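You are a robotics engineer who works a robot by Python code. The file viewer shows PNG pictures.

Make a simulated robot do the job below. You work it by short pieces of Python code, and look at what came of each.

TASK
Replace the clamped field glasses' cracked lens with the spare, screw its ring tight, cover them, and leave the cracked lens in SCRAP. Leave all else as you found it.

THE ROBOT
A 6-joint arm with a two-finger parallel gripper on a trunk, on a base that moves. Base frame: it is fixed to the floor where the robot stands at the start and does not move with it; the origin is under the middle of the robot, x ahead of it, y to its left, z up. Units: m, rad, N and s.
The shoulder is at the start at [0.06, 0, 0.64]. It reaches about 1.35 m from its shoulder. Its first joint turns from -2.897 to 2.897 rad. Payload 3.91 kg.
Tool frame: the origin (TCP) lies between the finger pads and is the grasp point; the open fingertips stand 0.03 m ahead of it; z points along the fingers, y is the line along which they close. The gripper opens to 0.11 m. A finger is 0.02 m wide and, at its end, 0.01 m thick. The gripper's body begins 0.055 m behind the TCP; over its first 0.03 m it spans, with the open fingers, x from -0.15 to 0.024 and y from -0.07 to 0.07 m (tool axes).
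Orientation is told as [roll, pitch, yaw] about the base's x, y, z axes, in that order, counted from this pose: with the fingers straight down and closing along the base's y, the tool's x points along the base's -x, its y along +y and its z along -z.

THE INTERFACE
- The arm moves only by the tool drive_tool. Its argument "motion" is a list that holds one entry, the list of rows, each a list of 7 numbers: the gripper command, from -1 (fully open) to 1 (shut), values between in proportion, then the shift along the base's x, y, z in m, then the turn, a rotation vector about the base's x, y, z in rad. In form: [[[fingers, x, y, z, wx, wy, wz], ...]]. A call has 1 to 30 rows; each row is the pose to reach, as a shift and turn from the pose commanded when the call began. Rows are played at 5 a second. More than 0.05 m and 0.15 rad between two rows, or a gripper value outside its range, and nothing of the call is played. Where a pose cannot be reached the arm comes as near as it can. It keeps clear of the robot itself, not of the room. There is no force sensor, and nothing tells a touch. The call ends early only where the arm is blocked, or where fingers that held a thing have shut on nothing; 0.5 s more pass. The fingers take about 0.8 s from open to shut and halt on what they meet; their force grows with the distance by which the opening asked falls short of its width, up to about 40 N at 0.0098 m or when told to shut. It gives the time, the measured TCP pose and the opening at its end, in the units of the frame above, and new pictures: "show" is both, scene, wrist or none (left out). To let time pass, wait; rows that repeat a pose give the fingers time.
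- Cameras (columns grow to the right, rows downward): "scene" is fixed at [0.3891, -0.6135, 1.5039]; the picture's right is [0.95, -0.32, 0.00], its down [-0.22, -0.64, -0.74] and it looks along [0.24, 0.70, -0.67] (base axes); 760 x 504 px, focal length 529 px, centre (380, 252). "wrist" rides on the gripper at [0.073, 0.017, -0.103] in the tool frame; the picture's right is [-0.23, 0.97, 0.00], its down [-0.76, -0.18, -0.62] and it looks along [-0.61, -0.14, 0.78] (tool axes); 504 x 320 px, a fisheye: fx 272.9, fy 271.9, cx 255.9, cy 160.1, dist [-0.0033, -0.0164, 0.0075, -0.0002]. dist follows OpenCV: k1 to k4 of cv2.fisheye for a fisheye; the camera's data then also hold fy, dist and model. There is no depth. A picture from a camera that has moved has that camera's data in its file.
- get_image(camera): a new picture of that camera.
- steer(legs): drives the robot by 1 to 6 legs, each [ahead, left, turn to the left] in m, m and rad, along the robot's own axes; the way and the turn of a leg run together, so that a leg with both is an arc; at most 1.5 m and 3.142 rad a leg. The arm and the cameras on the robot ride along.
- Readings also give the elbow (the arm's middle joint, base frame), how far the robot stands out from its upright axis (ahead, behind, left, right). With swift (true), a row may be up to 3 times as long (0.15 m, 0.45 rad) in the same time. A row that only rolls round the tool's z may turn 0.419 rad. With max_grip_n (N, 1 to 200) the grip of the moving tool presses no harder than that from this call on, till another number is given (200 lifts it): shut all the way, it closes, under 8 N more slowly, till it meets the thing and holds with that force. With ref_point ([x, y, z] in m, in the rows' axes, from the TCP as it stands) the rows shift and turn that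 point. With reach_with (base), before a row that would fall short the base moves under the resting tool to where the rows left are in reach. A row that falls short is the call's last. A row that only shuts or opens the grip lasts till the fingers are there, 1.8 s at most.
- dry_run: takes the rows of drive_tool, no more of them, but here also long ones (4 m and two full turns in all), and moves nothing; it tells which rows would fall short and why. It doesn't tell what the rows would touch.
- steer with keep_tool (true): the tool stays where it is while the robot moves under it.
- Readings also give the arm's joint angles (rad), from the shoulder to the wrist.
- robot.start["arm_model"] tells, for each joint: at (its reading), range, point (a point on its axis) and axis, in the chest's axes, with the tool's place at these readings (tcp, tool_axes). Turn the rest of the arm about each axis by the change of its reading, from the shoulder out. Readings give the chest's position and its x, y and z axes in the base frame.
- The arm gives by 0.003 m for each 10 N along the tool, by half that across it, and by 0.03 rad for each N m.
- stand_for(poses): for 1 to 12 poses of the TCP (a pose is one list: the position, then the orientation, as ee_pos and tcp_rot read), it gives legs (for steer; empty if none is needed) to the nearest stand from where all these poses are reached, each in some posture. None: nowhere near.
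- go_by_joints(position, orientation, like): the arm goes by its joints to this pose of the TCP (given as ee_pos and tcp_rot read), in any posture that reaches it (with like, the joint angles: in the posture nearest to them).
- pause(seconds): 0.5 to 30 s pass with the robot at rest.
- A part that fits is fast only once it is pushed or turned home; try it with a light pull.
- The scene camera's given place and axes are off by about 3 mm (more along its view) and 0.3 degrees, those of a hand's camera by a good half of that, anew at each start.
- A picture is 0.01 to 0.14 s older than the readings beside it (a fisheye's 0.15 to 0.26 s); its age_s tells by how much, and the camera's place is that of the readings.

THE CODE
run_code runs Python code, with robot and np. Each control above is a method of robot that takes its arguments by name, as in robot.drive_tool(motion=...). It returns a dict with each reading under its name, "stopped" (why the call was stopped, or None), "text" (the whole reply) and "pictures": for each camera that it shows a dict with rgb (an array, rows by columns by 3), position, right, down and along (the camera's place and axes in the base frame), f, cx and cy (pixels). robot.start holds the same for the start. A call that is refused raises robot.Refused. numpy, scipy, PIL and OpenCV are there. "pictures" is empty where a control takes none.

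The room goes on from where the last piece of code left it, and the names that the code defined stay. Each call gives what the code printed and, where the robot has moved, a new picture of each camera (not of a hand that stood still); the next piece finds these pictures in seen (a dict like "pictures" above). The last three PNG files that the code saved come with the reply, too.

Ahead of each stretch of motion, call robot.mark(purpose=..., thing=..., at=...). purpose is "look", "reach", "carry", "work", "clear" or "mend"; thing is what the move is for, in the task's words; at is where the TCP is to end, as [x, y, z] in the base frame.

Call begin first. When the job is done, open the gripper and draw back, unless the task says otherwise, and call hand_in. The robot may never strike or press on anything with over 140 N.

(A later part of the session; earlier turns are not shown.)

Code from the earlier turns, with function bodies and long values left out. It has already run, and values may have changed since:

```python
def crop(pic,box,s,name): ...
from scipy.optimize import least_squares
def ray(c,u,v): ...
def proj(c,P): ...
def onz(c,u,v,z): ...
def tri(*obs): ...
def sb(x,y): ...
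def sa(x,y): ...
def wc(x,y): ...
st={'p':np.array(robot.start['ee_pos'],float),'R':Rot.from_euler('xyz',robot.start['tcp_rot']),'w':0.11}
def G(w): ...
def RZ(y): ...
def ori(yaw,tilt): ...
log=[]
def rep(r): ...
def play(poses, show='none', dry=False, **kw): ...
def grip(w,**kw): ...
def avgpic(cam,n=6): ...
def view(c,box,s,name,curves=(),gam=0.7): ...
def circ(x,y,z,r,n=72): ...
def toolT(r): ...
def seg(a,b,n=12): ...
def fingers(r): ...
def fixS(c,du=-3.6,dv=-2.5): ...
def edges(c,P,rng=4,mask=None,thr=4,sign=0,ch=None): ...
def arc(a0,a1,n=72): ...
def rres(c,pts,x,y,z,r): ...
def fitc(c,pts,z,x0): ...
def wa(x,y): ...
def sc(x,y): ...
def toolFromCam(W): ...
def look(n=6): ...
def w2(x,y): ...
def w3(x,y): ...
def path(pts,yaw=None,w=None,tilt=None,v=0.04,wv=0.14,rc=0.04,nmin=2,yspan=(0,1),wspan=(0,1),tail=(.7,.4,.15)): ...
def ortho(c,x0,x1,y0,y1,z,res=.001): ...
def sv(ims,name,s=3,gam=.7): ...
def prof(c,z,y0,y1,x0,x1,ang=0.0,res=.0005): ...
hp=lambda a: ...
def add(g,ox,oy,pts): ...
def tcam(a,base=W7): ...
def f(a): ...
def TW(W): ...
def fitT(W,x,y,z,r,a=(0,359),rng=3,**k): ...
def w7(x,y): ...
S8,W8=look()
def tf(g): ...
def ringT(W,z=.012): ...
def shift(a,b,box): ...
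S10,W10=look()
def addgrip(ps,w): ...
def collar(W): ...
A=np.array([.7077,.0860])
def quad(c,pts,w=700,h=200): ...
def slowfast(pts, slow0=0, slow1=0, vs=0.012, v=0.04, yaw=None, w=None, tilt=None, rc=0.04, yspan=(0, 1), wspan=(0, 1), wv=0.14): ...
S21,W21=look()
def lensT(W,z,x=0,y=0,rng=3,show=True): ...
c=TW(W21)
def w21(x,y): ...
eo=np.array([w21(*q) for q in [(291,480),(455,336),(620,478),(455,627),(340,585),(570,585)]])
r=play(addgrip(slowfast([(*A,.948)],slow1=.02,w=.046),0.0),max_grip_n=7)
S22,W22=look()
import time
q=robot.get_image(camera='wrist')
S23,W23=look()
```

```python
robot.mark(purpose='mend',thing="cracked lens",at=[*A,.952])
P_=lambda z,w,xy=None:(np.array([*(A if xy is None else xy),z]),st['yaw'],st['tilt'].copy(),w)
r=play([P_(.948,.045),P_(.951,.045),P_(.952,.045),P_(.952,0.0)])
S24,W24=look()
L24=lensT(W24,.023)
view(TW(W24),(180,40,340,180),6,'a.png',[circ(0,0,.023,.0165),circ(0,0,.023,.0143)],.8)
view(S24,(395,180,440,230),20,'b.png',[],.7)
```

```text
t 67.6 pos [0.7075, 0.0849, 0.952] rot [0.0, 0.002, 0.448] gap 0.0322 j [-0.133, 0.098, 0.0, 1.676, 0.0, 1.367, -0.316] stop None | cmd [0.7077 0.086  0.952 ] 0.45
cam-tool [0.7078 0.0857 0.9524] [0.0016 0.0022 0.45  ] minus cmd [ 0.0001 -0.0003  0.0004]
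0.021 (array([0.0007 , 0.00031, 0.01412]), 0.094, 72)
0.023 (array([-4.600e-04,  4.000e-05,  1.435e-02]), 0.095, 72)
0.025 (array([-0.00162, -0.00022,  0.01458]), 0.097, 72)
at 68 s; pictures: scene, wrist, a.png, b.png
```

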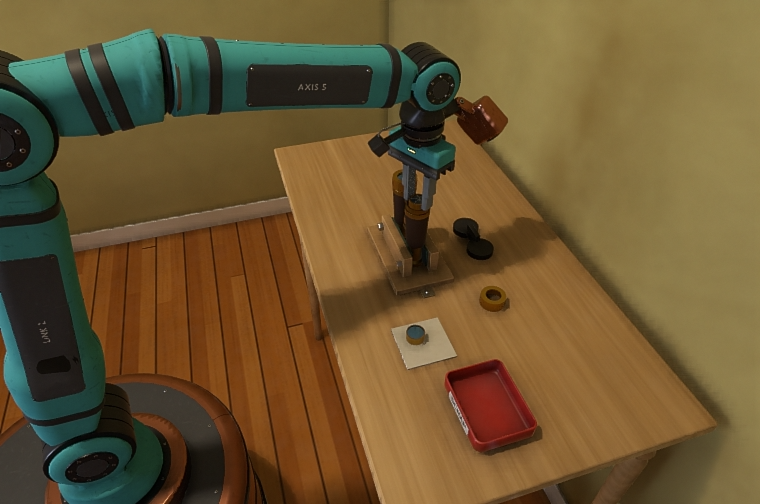

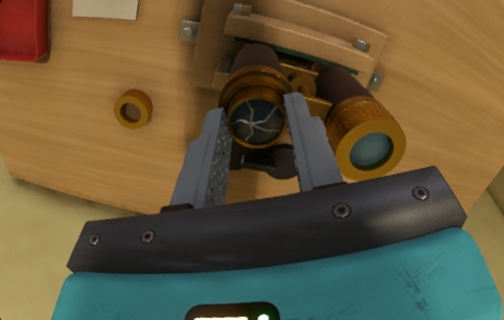

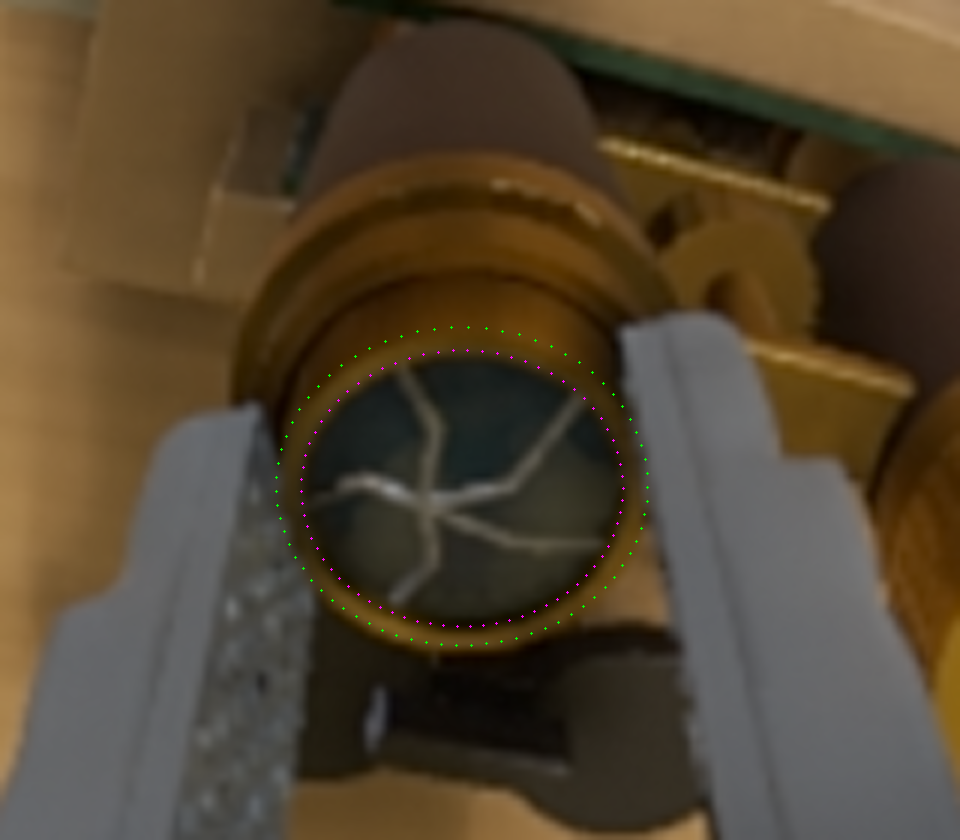

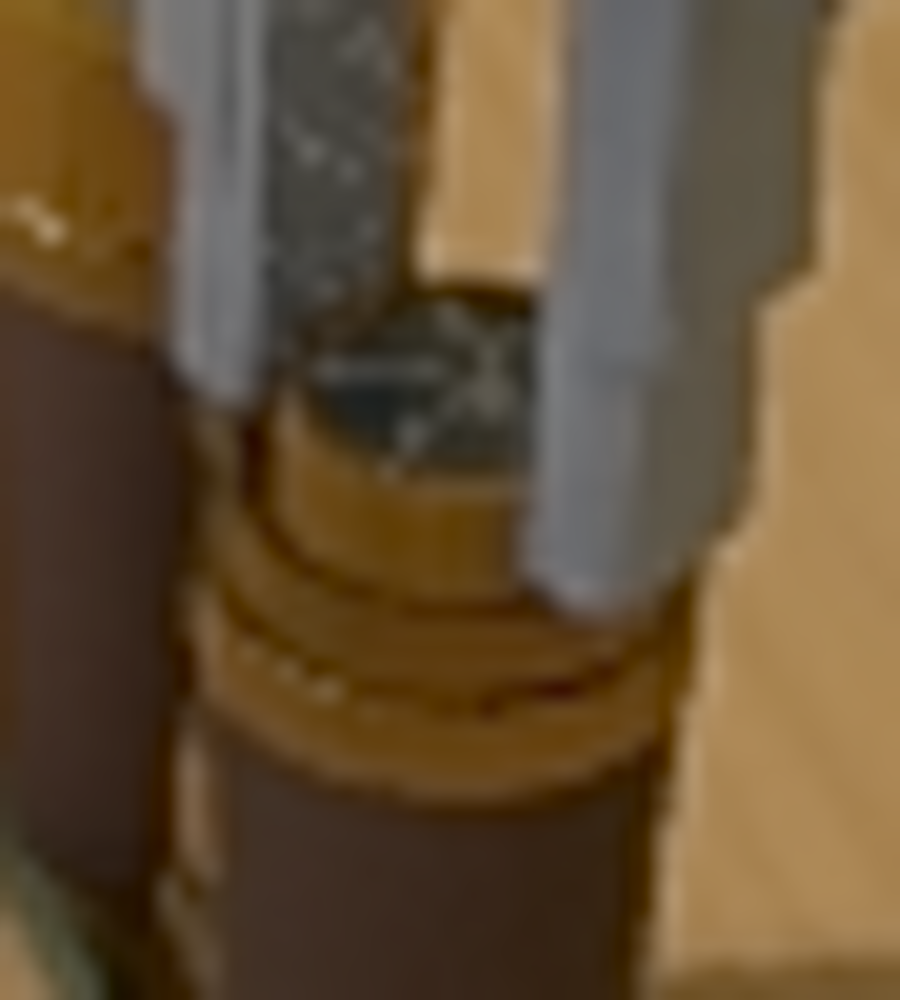

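```python
for q in [(328,365),(590,292),(788,625),(495,722)]: print('tray',onz(*sb(*q),0.785).round(4))
print('floor corner',onz(*sb(575,365),.760).round(4))
TP=np.array([.688,-.243,.799])
ps=slowfast([(*A,.995),(TP[0],TP[1],.93),TP],slow0=.012,slow1=.01,vs=.008,rc=[.025,.07])
print(len(ps));play(ps,dry=True)
robot.mark(purpose='carry',thing="cracked lens",at=TP.tolist())
r=play(ps)
S25,W25=look()
lensT(W25,.023)
view(W25,(90,0,430,220),3,'a.png',[],.8)
view(S25,(430,330,560,460),7,'b.png',[],.7)
view(S25,(385,160,445,230),13,'c.png',[],.7)
```

```text
tray [ 0.6537 -0.1823  0.785 ]
tray [ 0.7471 -0.1844  0.785 ]
tray [ 0.7448 -0.3097  0.785 ]
tray [ 0.6488 -0.3088  0.785 ]
floor corner [ 0.7406 -0.194   0.76  ]
18
every row is in reach
t 71.4 pos [0.6867, -0.2453, 0.802] rot [0.0, -0.005, 0.449] gap 0.0322 j [0.374, 0.192, 0.0, 1.841, 0.005, 1.101, -0.824] stop None | cmd [ 0.688 -0.243  0.799] 0.45
cam-tool [ 0.6874 -0.244   0.8015] [ 0.0011 -0.0031  0.4501] minus cmd [-0.0006 -0.001   0.0025]
0.021 (array([0.00067, 0.00029, 0.01412]), 0.129, 72)
0.023 (array([-5.000e-04,  3.000e-05,  1.435e-02]), 0.131, 72)
0.025 (array([-0.00166, -0.00024,  0.01457]), 0.133, 72)
at 71 s; pictures: scene, wrist, a.png, b.png, c.png
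```

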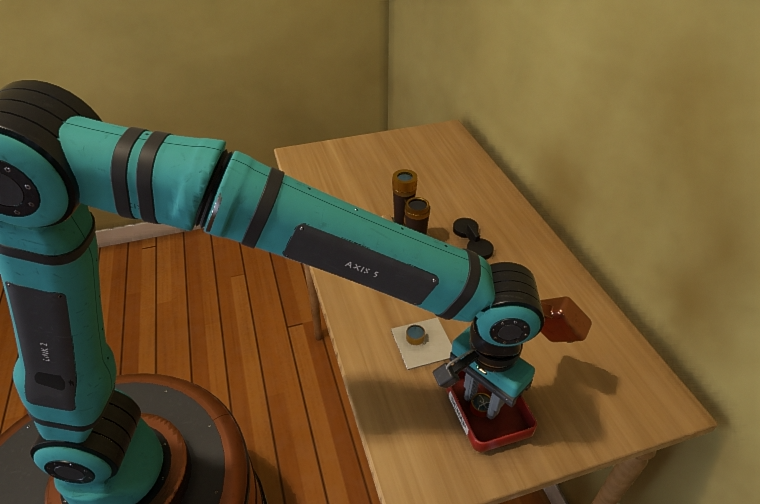

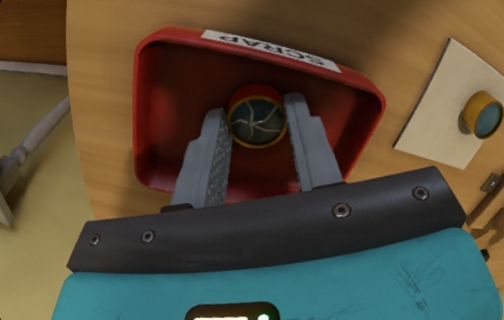

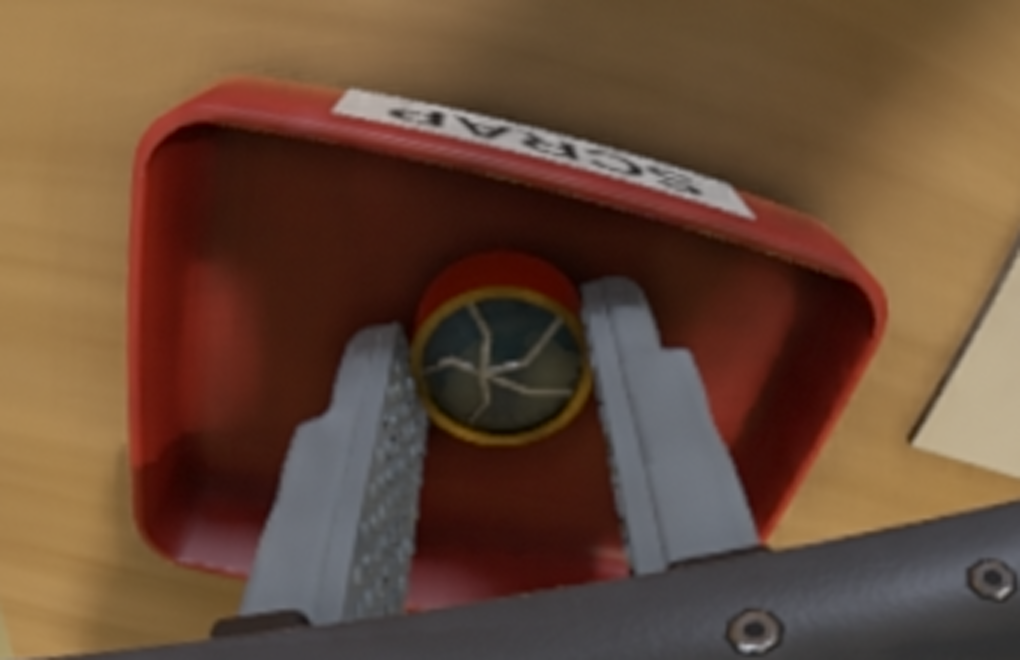

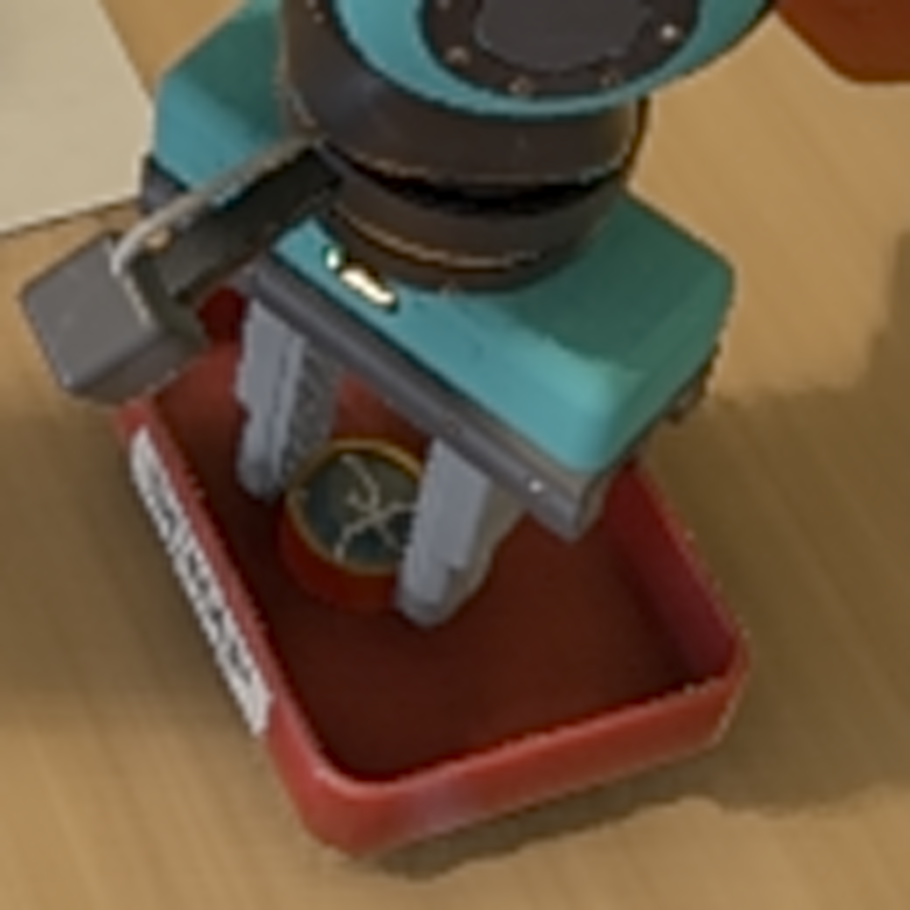

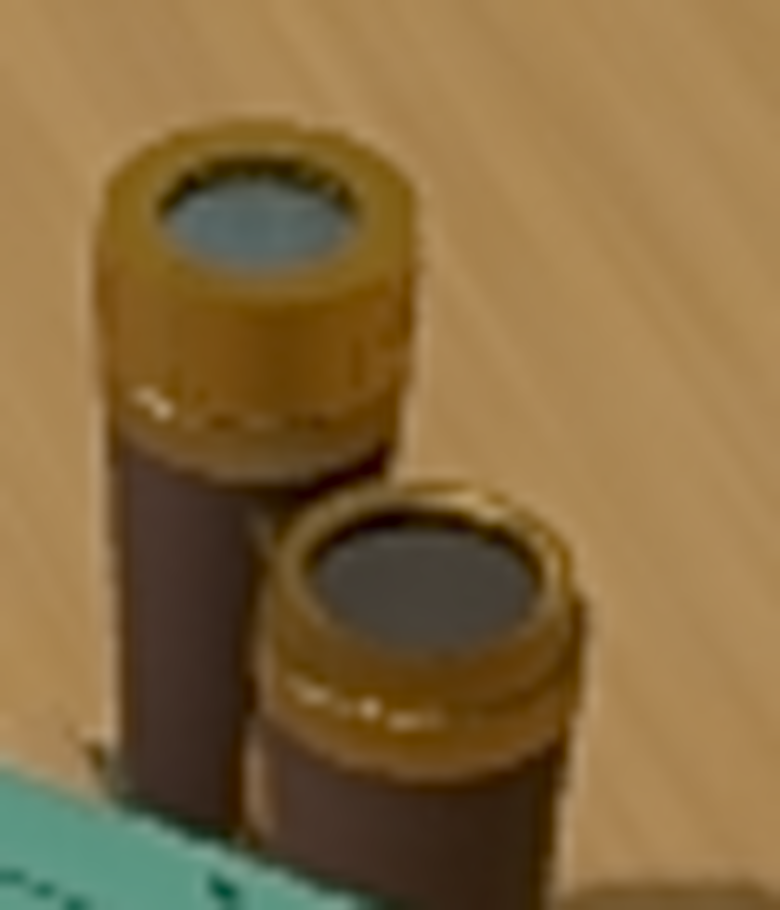

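```python
robot.mark(purpose='clear',thing="cracked lens",at=TP.tolist())
r=grip(0.048)
S26,W26=look()
lensT(W26,.023)
print('spare',tri(sb(178,160),(W26,488.5,119.5)))
SP=np.array([.6425,-.0820])
robot.mark(purpose='reach',thing="spare lens",at=[*SP,.798])
ps=slowfast([(TP[0],TP[1],.865),(*SP,.865),(*SP,.818)],slow0=.012,rc=[.03,.03])
r=play(ps)
S27,W27=look()
L27=lensT(W27,.044,rng=5)
view(TW(W27),(180,30,340,170),6,'a.png',[circ(0,0,.044,.0165),circ(0,0,.044,.0143)],.8)
view(S27,(385,290,450,360),13,'b.png',[circ(*SP,.775,.0165)]+fingers(r),.7)
```

```text
t 72.6 pos [0.6869, -0.2438, 0.8017] rot [0.001, -0.004, 0.449] gap 0.0483 j [0.374, 0.192, 0.0, 1.843, 0.005, 1.1, -0.824] stop None | cmd [ 0.688 -0.243  0.799] 0.45
cam-tool [ 0.6883 -0.2442  0.8014] [ 0.0014 -0.0024  0.4504] minus cmd [ 0.0003 -0.0012  0.0024]
0.021 (array([ 0.00014, -0.00034,  0.01431]), 0.092, 72)
0.023 (array([-0.00104, -0.00061,  0.01454]), 0.094, 72)
0.025 (array([-0.00221, -0.00088,  0.01477]), 0.095, 72)
spare (array([ 0.6433, -0.0815,  0.7745]), [0.0001, 0.0001])
t 75.4 pos [0.6434, -0.0813, 0.8189] rot [0.0, -0.004, 0.449] gap 0.0483 j [0.14, 0.047, 0.0, 1.988, 0.003, 1.1, -0.59] stop None | cmd [ 0.6425 -0.082   0.818 ] 0.45
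cam-tool [ 0.6424 -0.0804  0.8198] [ 0.0016 -0.0034  0.4492] minus cmd [-0.0001  0.0016  0.0018]
0.042 (array([ 0.00082, -0.00143,  0.01448]), 0.069, 72)
0.044 (array([-0.00018, -0.00168,  0.01468]), 0.07, 72)
0.046 (array([-0.00117, -0.00192,  0.01488]), 0.071, 72)
at 75 s; pictures: scene, wrist, a.png, b.png
```

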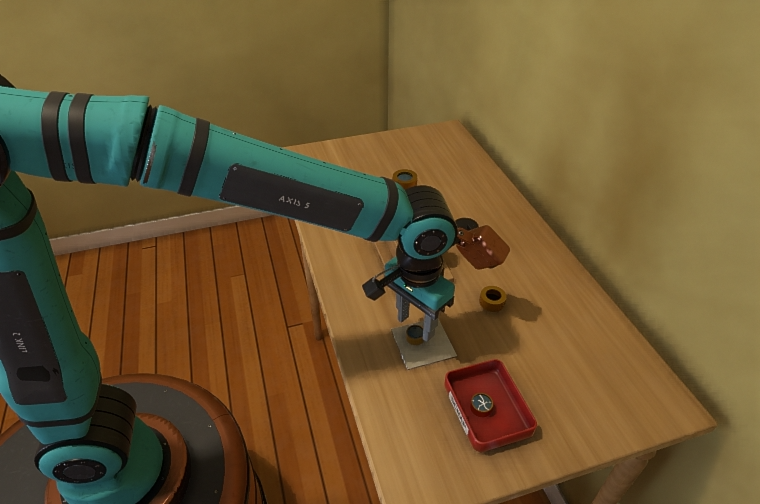

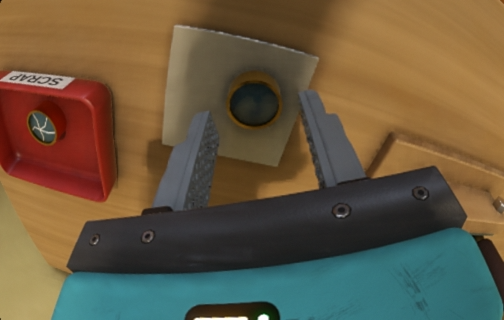

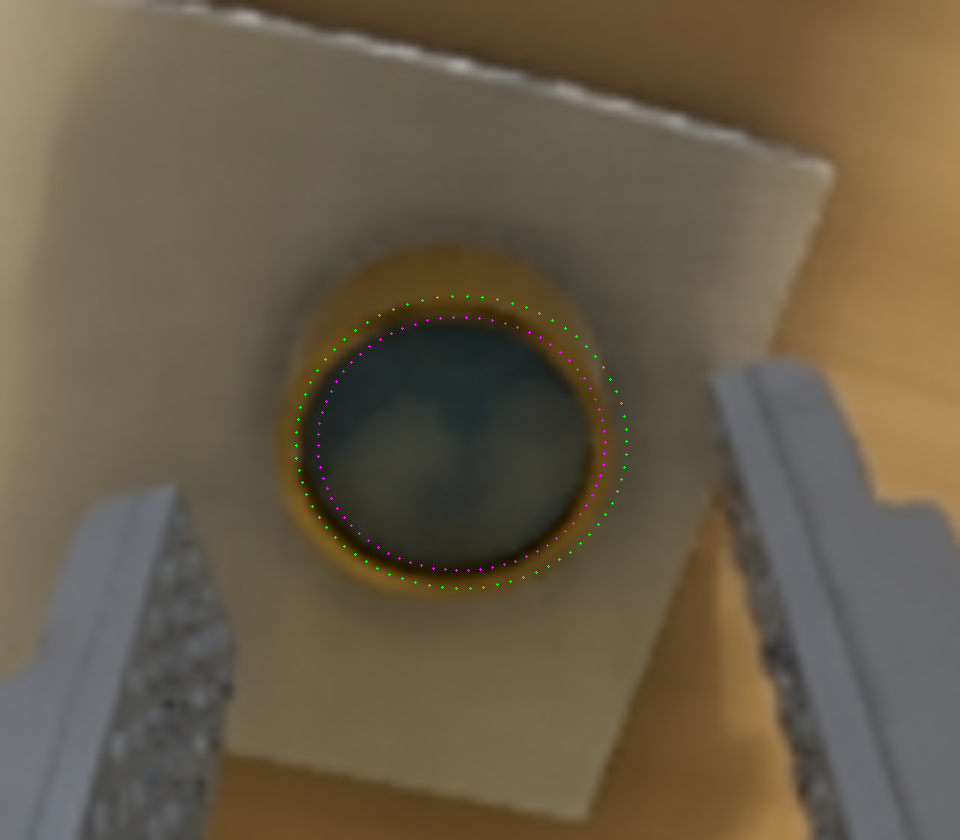

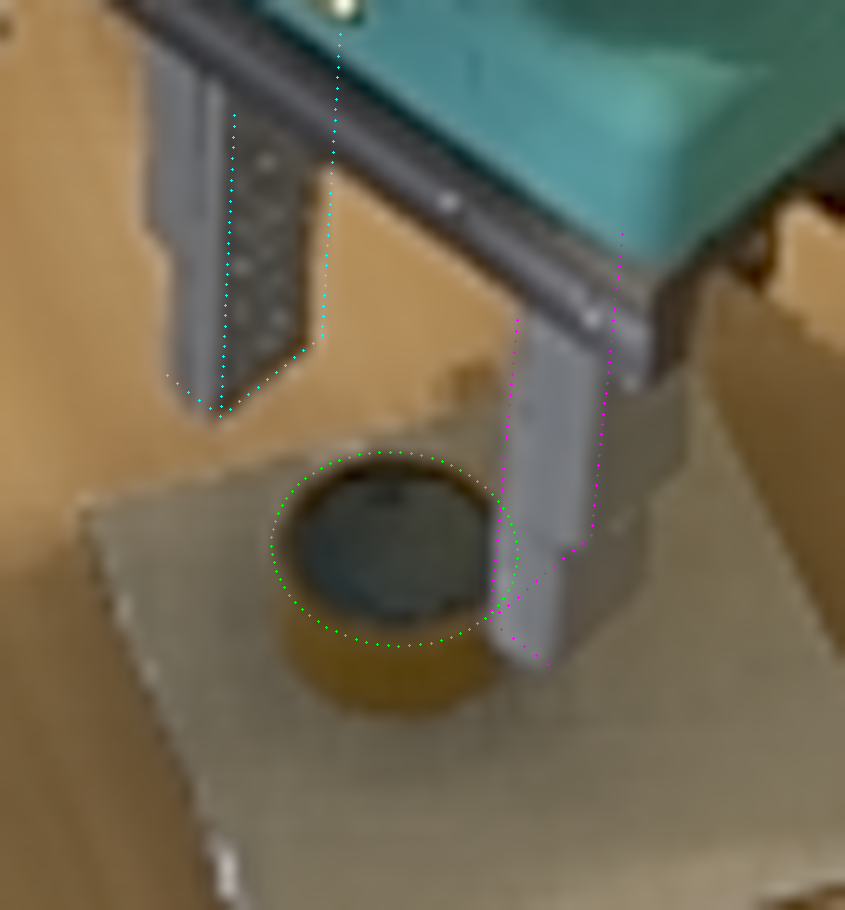

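```python
SP=np.array([.6432,-.0828])
r=play(addgrip(slowfast([(*SP,.7972)],slow1=.02,w=.043),0.0),max_grip_n=7)
S28,W28=look()
L28=lensT(W28,.023)
view(TW(W28),(180,40,340,180),6,'a.png',[circ(0,0,.023,.0165),circ(0,0,.023,.0143),circ(0,0,.0385,.0165)],.8)
view(TW(W25),(180,40,340,180),6,'c.png',[circ(0,0,.023,.0165),circ(0,0,.023,.0143),circ(0,0,.0385,.0165)],.8)
view(S28,(385,290,450,360),13,'b.png',[],.7)
```

```text
t 77.5 pos [0.6438, -0.081, 0.7975] rot [-0.002, -0.007, 0.45] gap 0.0318 j [0.14, 0.061, 0.0, 2.012, 0.002, 1.058, -0.588] stop None | cmd [ 0.6432 -0.0828  0.7972] 0.45
cam-tool [ 0.6439 -0.081   0.7974] [-0.0019 -0.0063  0.4498] minus cmd [0.0007 0.0018 0.0002]
0.021 (array([ 0.0002 , -0.00032,  0.01464]), 0.102, 72)
0.023 (array([-0.00097, -0.00059,  0.01488]), 0.104, 72)
0.025 (array([-0.00214, -0.00087,  0.01512]), 0.105, 72)
at 78 s; pictures: scene, wrist, a.png, c.png, b.png
```

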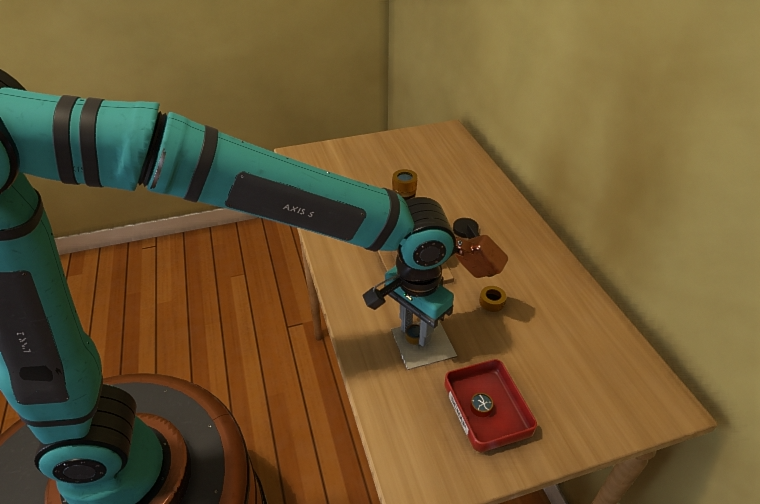

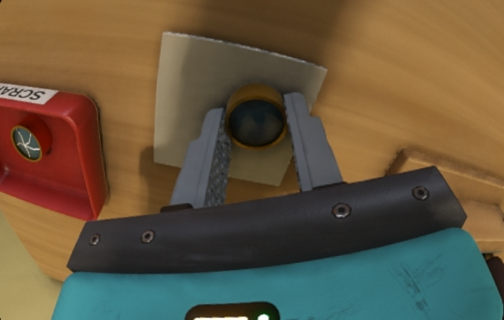

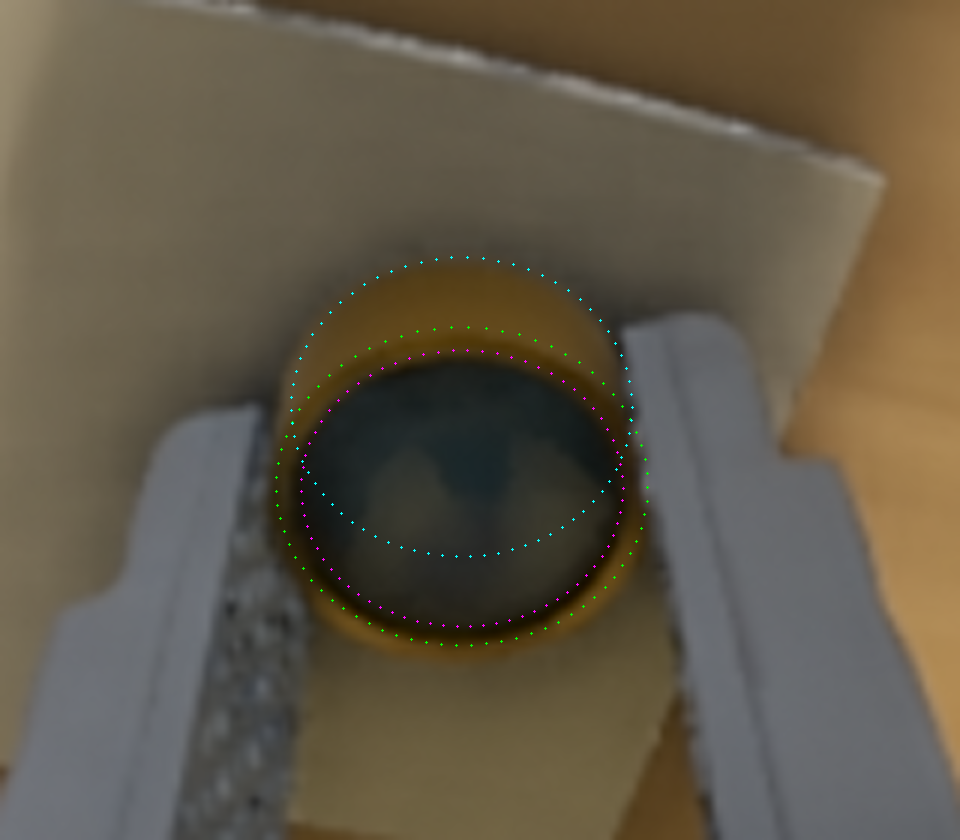

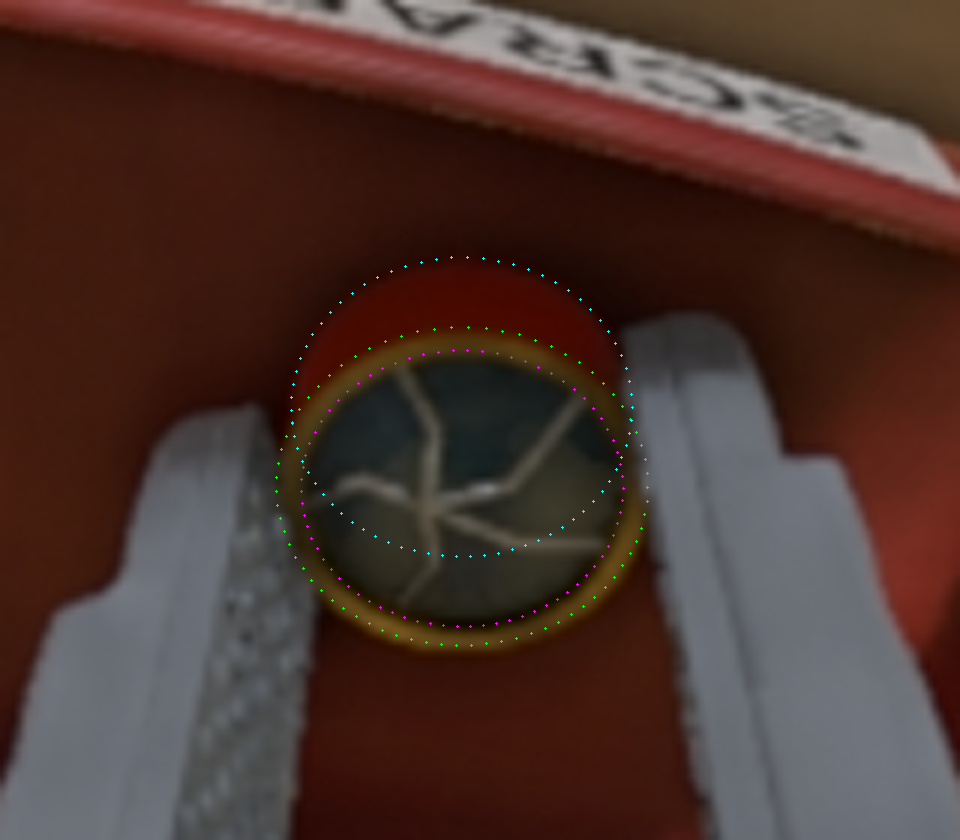

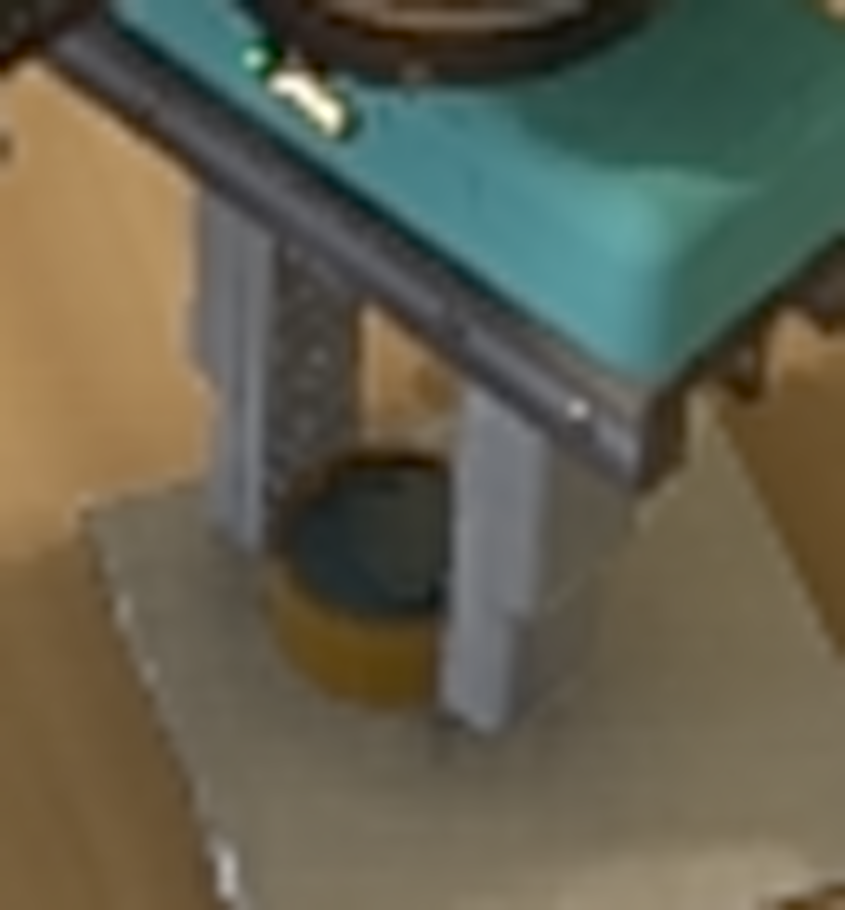

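```python
robot.mark(purpose='carry',thing="spare lens",at=[*A,.951])
ps=slowfast([(*SP,.975),(*A,1.005),(*A,.962)],slow0=.008,slow1=.02,vs=.008,rc=[.08,.025])
r=play(ps)
S29,W29=look()
L29=lensT(W29,.023)
def collarT(W,z,rng=2.5):
    c=TW(W)
    e=edges(c,circ(0,0,z,.0228,144),rng,arc(-45,55,144),ch=[-1,-.3,1.3],thr=1)
    o=least_squares(lambda a:rres(c,e,a[0],a[1],z,.0228)*1000,[0,0],loss='soft_l1',f_scale=.1)
    return o.x.round(5),len(e)
def ringB(W,z):
    yaw=st['yaw'];d=np.array([.0024,.072]);x=-d@[np.cos(yaw),np.sin(yaw)];y=d@[-np.sin(yaw),np.cos(yaw)]
    c=TW(W);e=edges(c,circ(x,y,z,.0233),3,arc(40,200))
    return [(round(zz,4),(fitc(c,e,zz,[x,y,.023])[0]-[x,y,0]).round(5)) for zz in (z-.001,z,z+.001)]
print('ref',collarT(W24,.0548),ringB(W24,.022))
print('now',collarT(W29,.0653),ringB(W29,.0325))
view(TW(W29),(180,30,340,170),6,'a.png',[circ(0,0,.023,.0165),circ(0,0,.0425,.0203),circ(0,0,.053,.0232)],.8)
view(TW(W24),(180,30,340,170),6,'c.png',[circ(0,0,.023,.0165),circ(0,0,.032,.0203),circ(0,0,.0425,.0232)],.8)
view(S29,(395,175,440,225),20,'b.png',[],.7)
```

```text
t 81.6 pos [0.7067, 0.0846, 0.9636] rot [-0.004, -0.007, 0.45] gap 0.0318 j [-0.133, 0.093, 0.0, 1.663, -0.002, 1.375, -0.316] stop None | cmd [0.7077 0.086  0.962 ] 0.45
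cam-tool [0.7077 0.0851 0.9624] [-0.0032 -0.0045  0.4503] minus cmd [-0.     -0.0009  0.0004]
0.021 (array([ 0.00021, -0.00027,  0.01465]), 0.097, 72)
0.023 (array([-0.00096, -0.00054,  0.01489]), 0.099, 72)
0.025 (array([-0.00213, -0.00081,  0.01512]), 0.101, 72)
ref (array([-0.00117, -0.00015]), 41) [(0.021, array([ 2.000e-05, -1.900e-04,  2.322e-02])), (0.022, array([-0.00084,  0.00019,  0.0234 ])), (0.023, array([-0.0017 ,  0.00058,  0.02359]))]
now (array([-0.00014, -0.00042]), 41) [(0.0315, array([ 0.00079, -0.00056,  0.02356])), (0.0325, array([-0.     , -0.00021,  0.02373])), (0.0335, array([-0.00079,  0.00014,  0.02391]))]
at 82 s; pictures: scene, wrist, a.png, c.png, b.png
```

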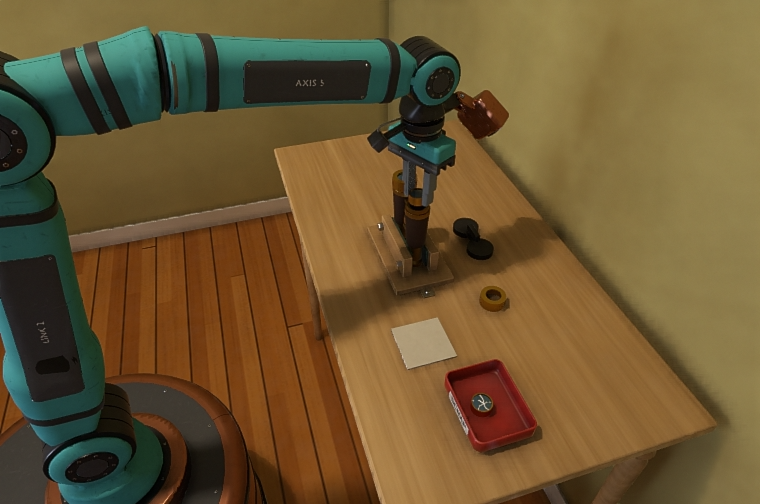

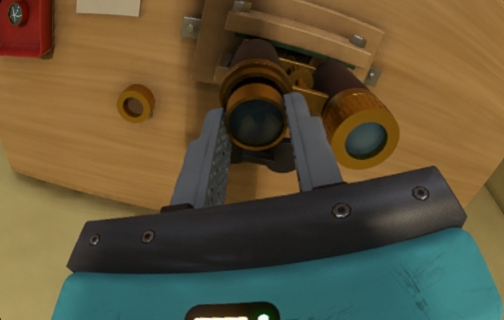

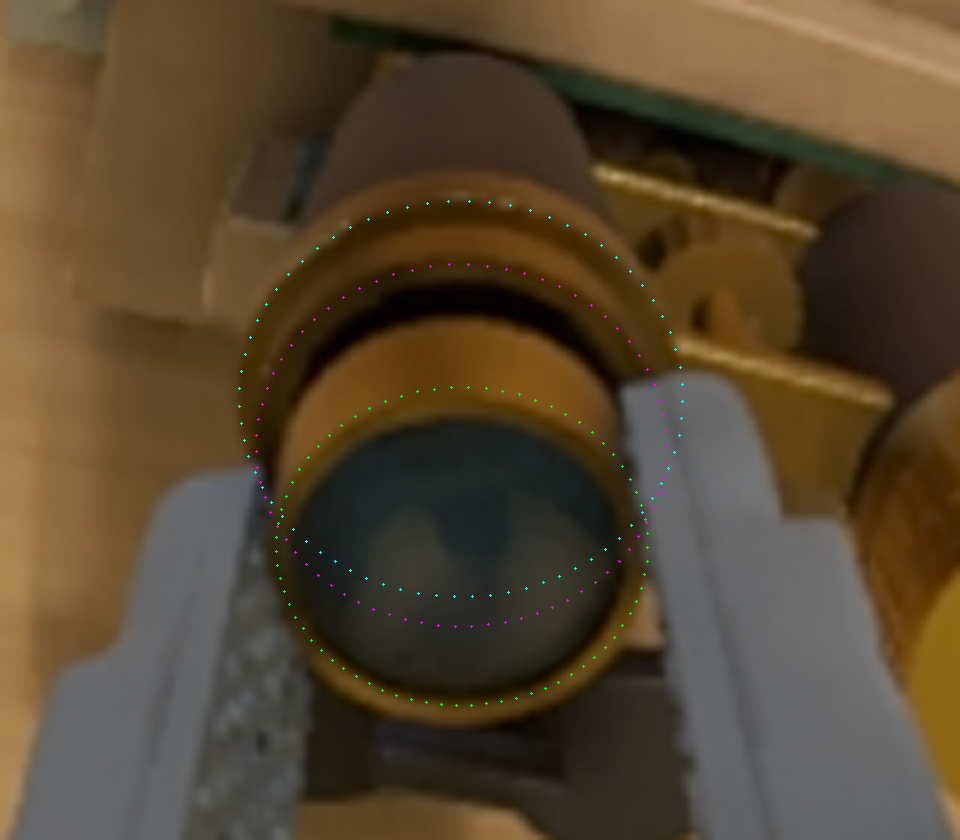

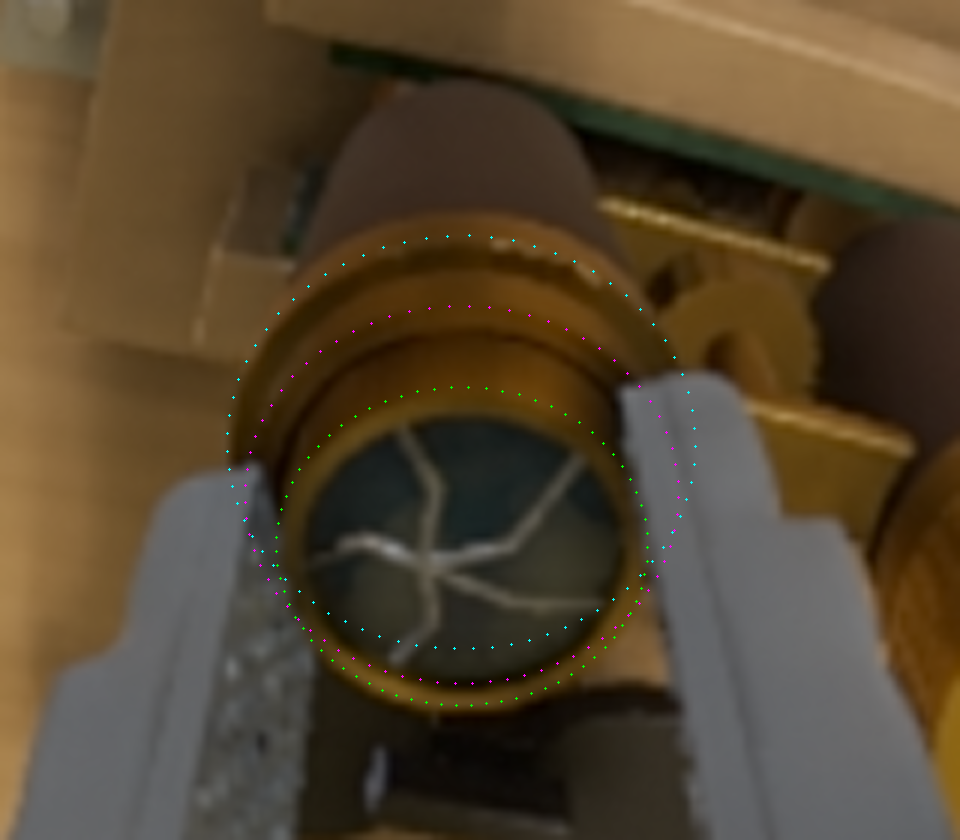

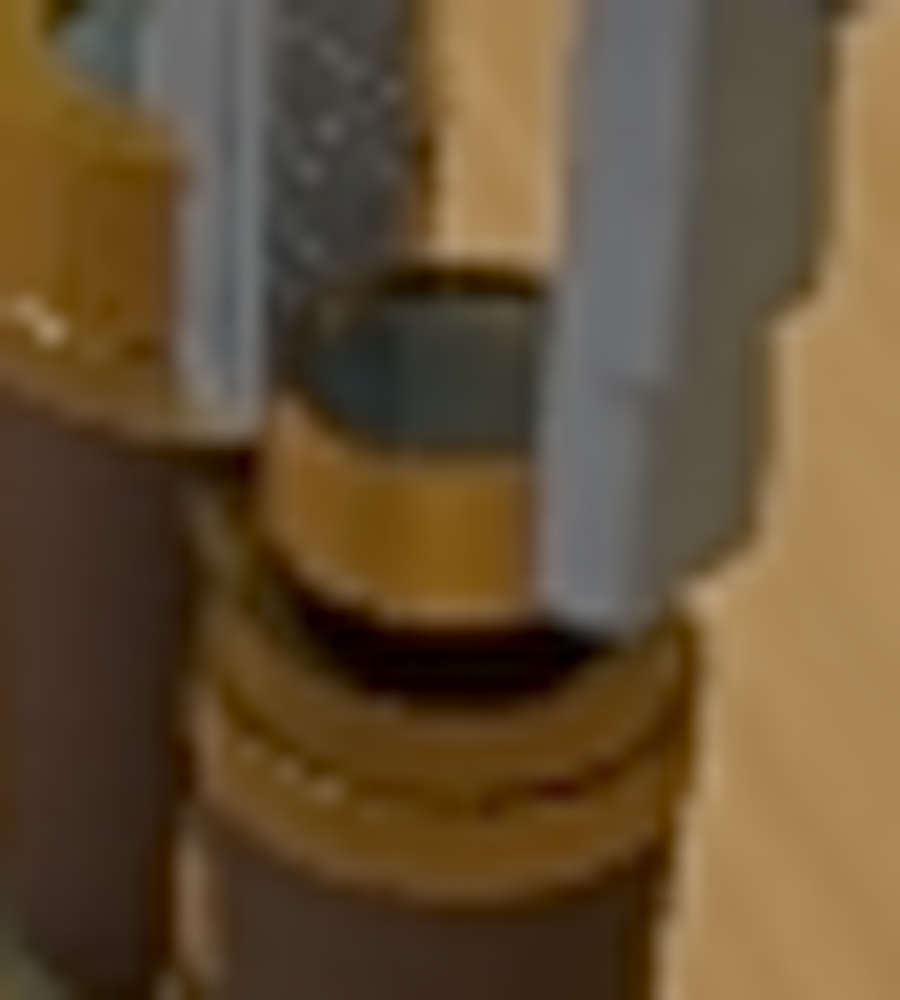

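```python
r=play(slowfast([(A[0]-.0004,A[1],.9505)],slow1=.02,vs=.003))
S30,W30=look()
L30=lensT(W30,.023)
print('now',collarT(W30,.0548),ringB(W30,.022))
view(TW(W30),(180,30,340,170),6,'a.png',[circ(0,0,.023,.0165),circ(0,0,.032,.0203),circ(0,0,.0425,.0232)],.8)
view(S30,(395,180,440,230),20,'b.png',[],.7)
```

```text
t 82.7 pos [0.7073, 0.0857, 0.9531] rot [-0.004, -0.007, 0.45] gap 0.0319 j [-0.133, 0.094, 0.0, 1.679, -0.002, 1.358, -0.316] stop None | cmd [0.7073 0.086  0.9505] 0.45
cam-tool [0.7071 0.0857 0.9544] [-0.0036 -0.0046  0.4505] minus cmd [-0.0002 -0.0003  0.0039]
0.021 (array([ 0.0002 , -0.00028,  0.01465]), 0.09, 72)
0.023 (array([-0.00097, -0.00056,  0.01489]), 0.092, 72)
0.025 (array([-0.00214, -0.00083,  0.01513]), 0.093, 72)
now (array([-0.00094,  0.00022]), 41) [(0.021, array([ 0.00138, -0.00255,  0.02441])), (0.022, array([ 0.00053, -0.00218,  0.02461])), (0.023, array([-0.00031, -0.00182,  0.02481]))]
at 83 s; pictures: scene, wrist, a.png, b.png
```

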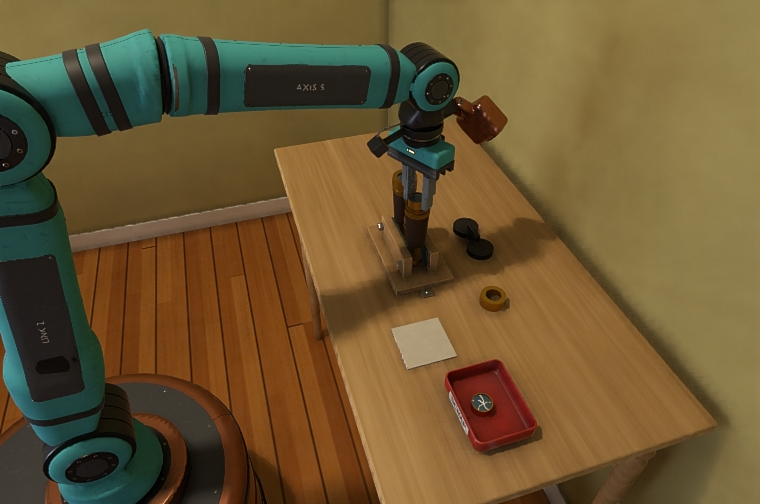

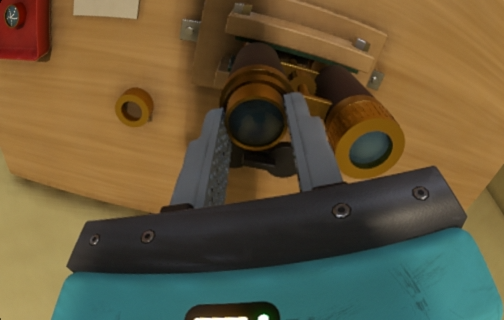

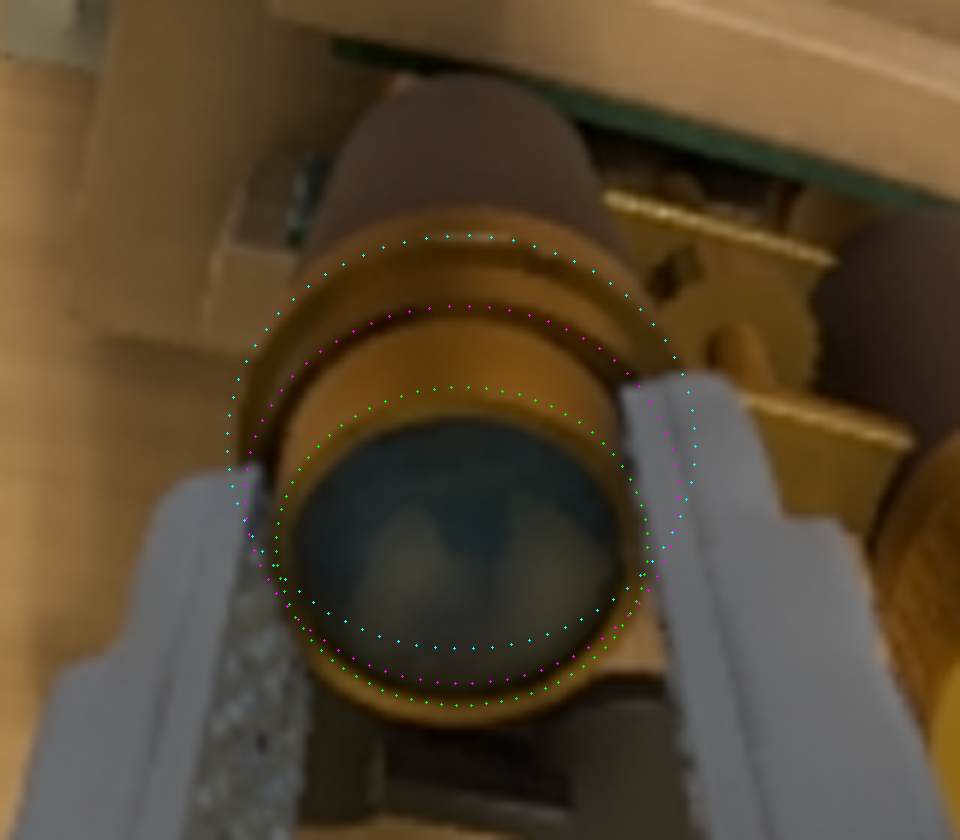

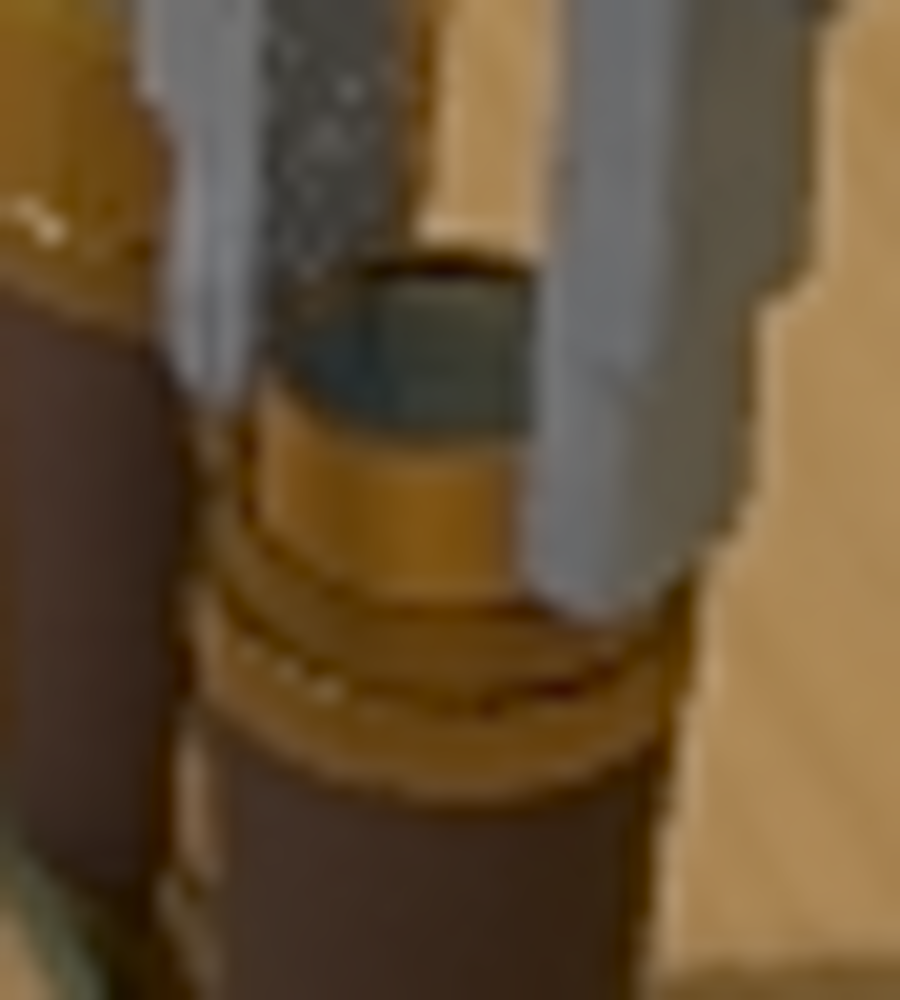

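```python
r=robot.pause(seconds=0.5);log.append(r);rep(r)
S31,W31=look()
L31=lensT(W31,.023)
print('now',collarT(W31,.0548),ringB(W31,.0225))
print(shift(S24,S31,(415,40,462,85)))
view(TW(W31),(180,30,340,170),6,'a.png',[circ(0,0,.023,.0165),circ(0,0,.032,.0203),circ(0,0,.0425,.0232)],.8)
view(S31,(395,180,440,230),20,'b.png',[],.7)
```

```text
t 83.2 pos [0.7073, 0.0857, 0.953] rot [-0.004, -0.007, 0.45] gap 0.0318 j [-0.133, 0.094, 0.0, 1.679, -0.002, 1.358, -0.316] stop None | cmd [0.7073 0.086  0.9505] 0.45
cam-tool [0.7072 0.0856 0.9545] [-0.0037 -0.0041  0.4505] minus cmd [-0.0001 -0.0004  0.004 ]
0.021 (array([ 0.00018, -0.00027,  0.01464]), 0.088, 72)
0.023 (array([-0.00099, -0.00054,  0.01488]), 0.09, 72)
0.025 (array([-0.00217, -0.00081,  0.01512]), 0.091, 72)
now (array([-1.32e-03, -2.00e-05]), 41) [(0.0215, array([-0.00067,  0.00014,  0.02324])), (0.0225, array([-0.00153,  0.00052,  0.02343])), (0.0235, array([-0.00239,  0.00091,  0.02362]))]
[-1.34  0.27]
at 83 s; pictures: scene, wrist, a.png, b.png
```

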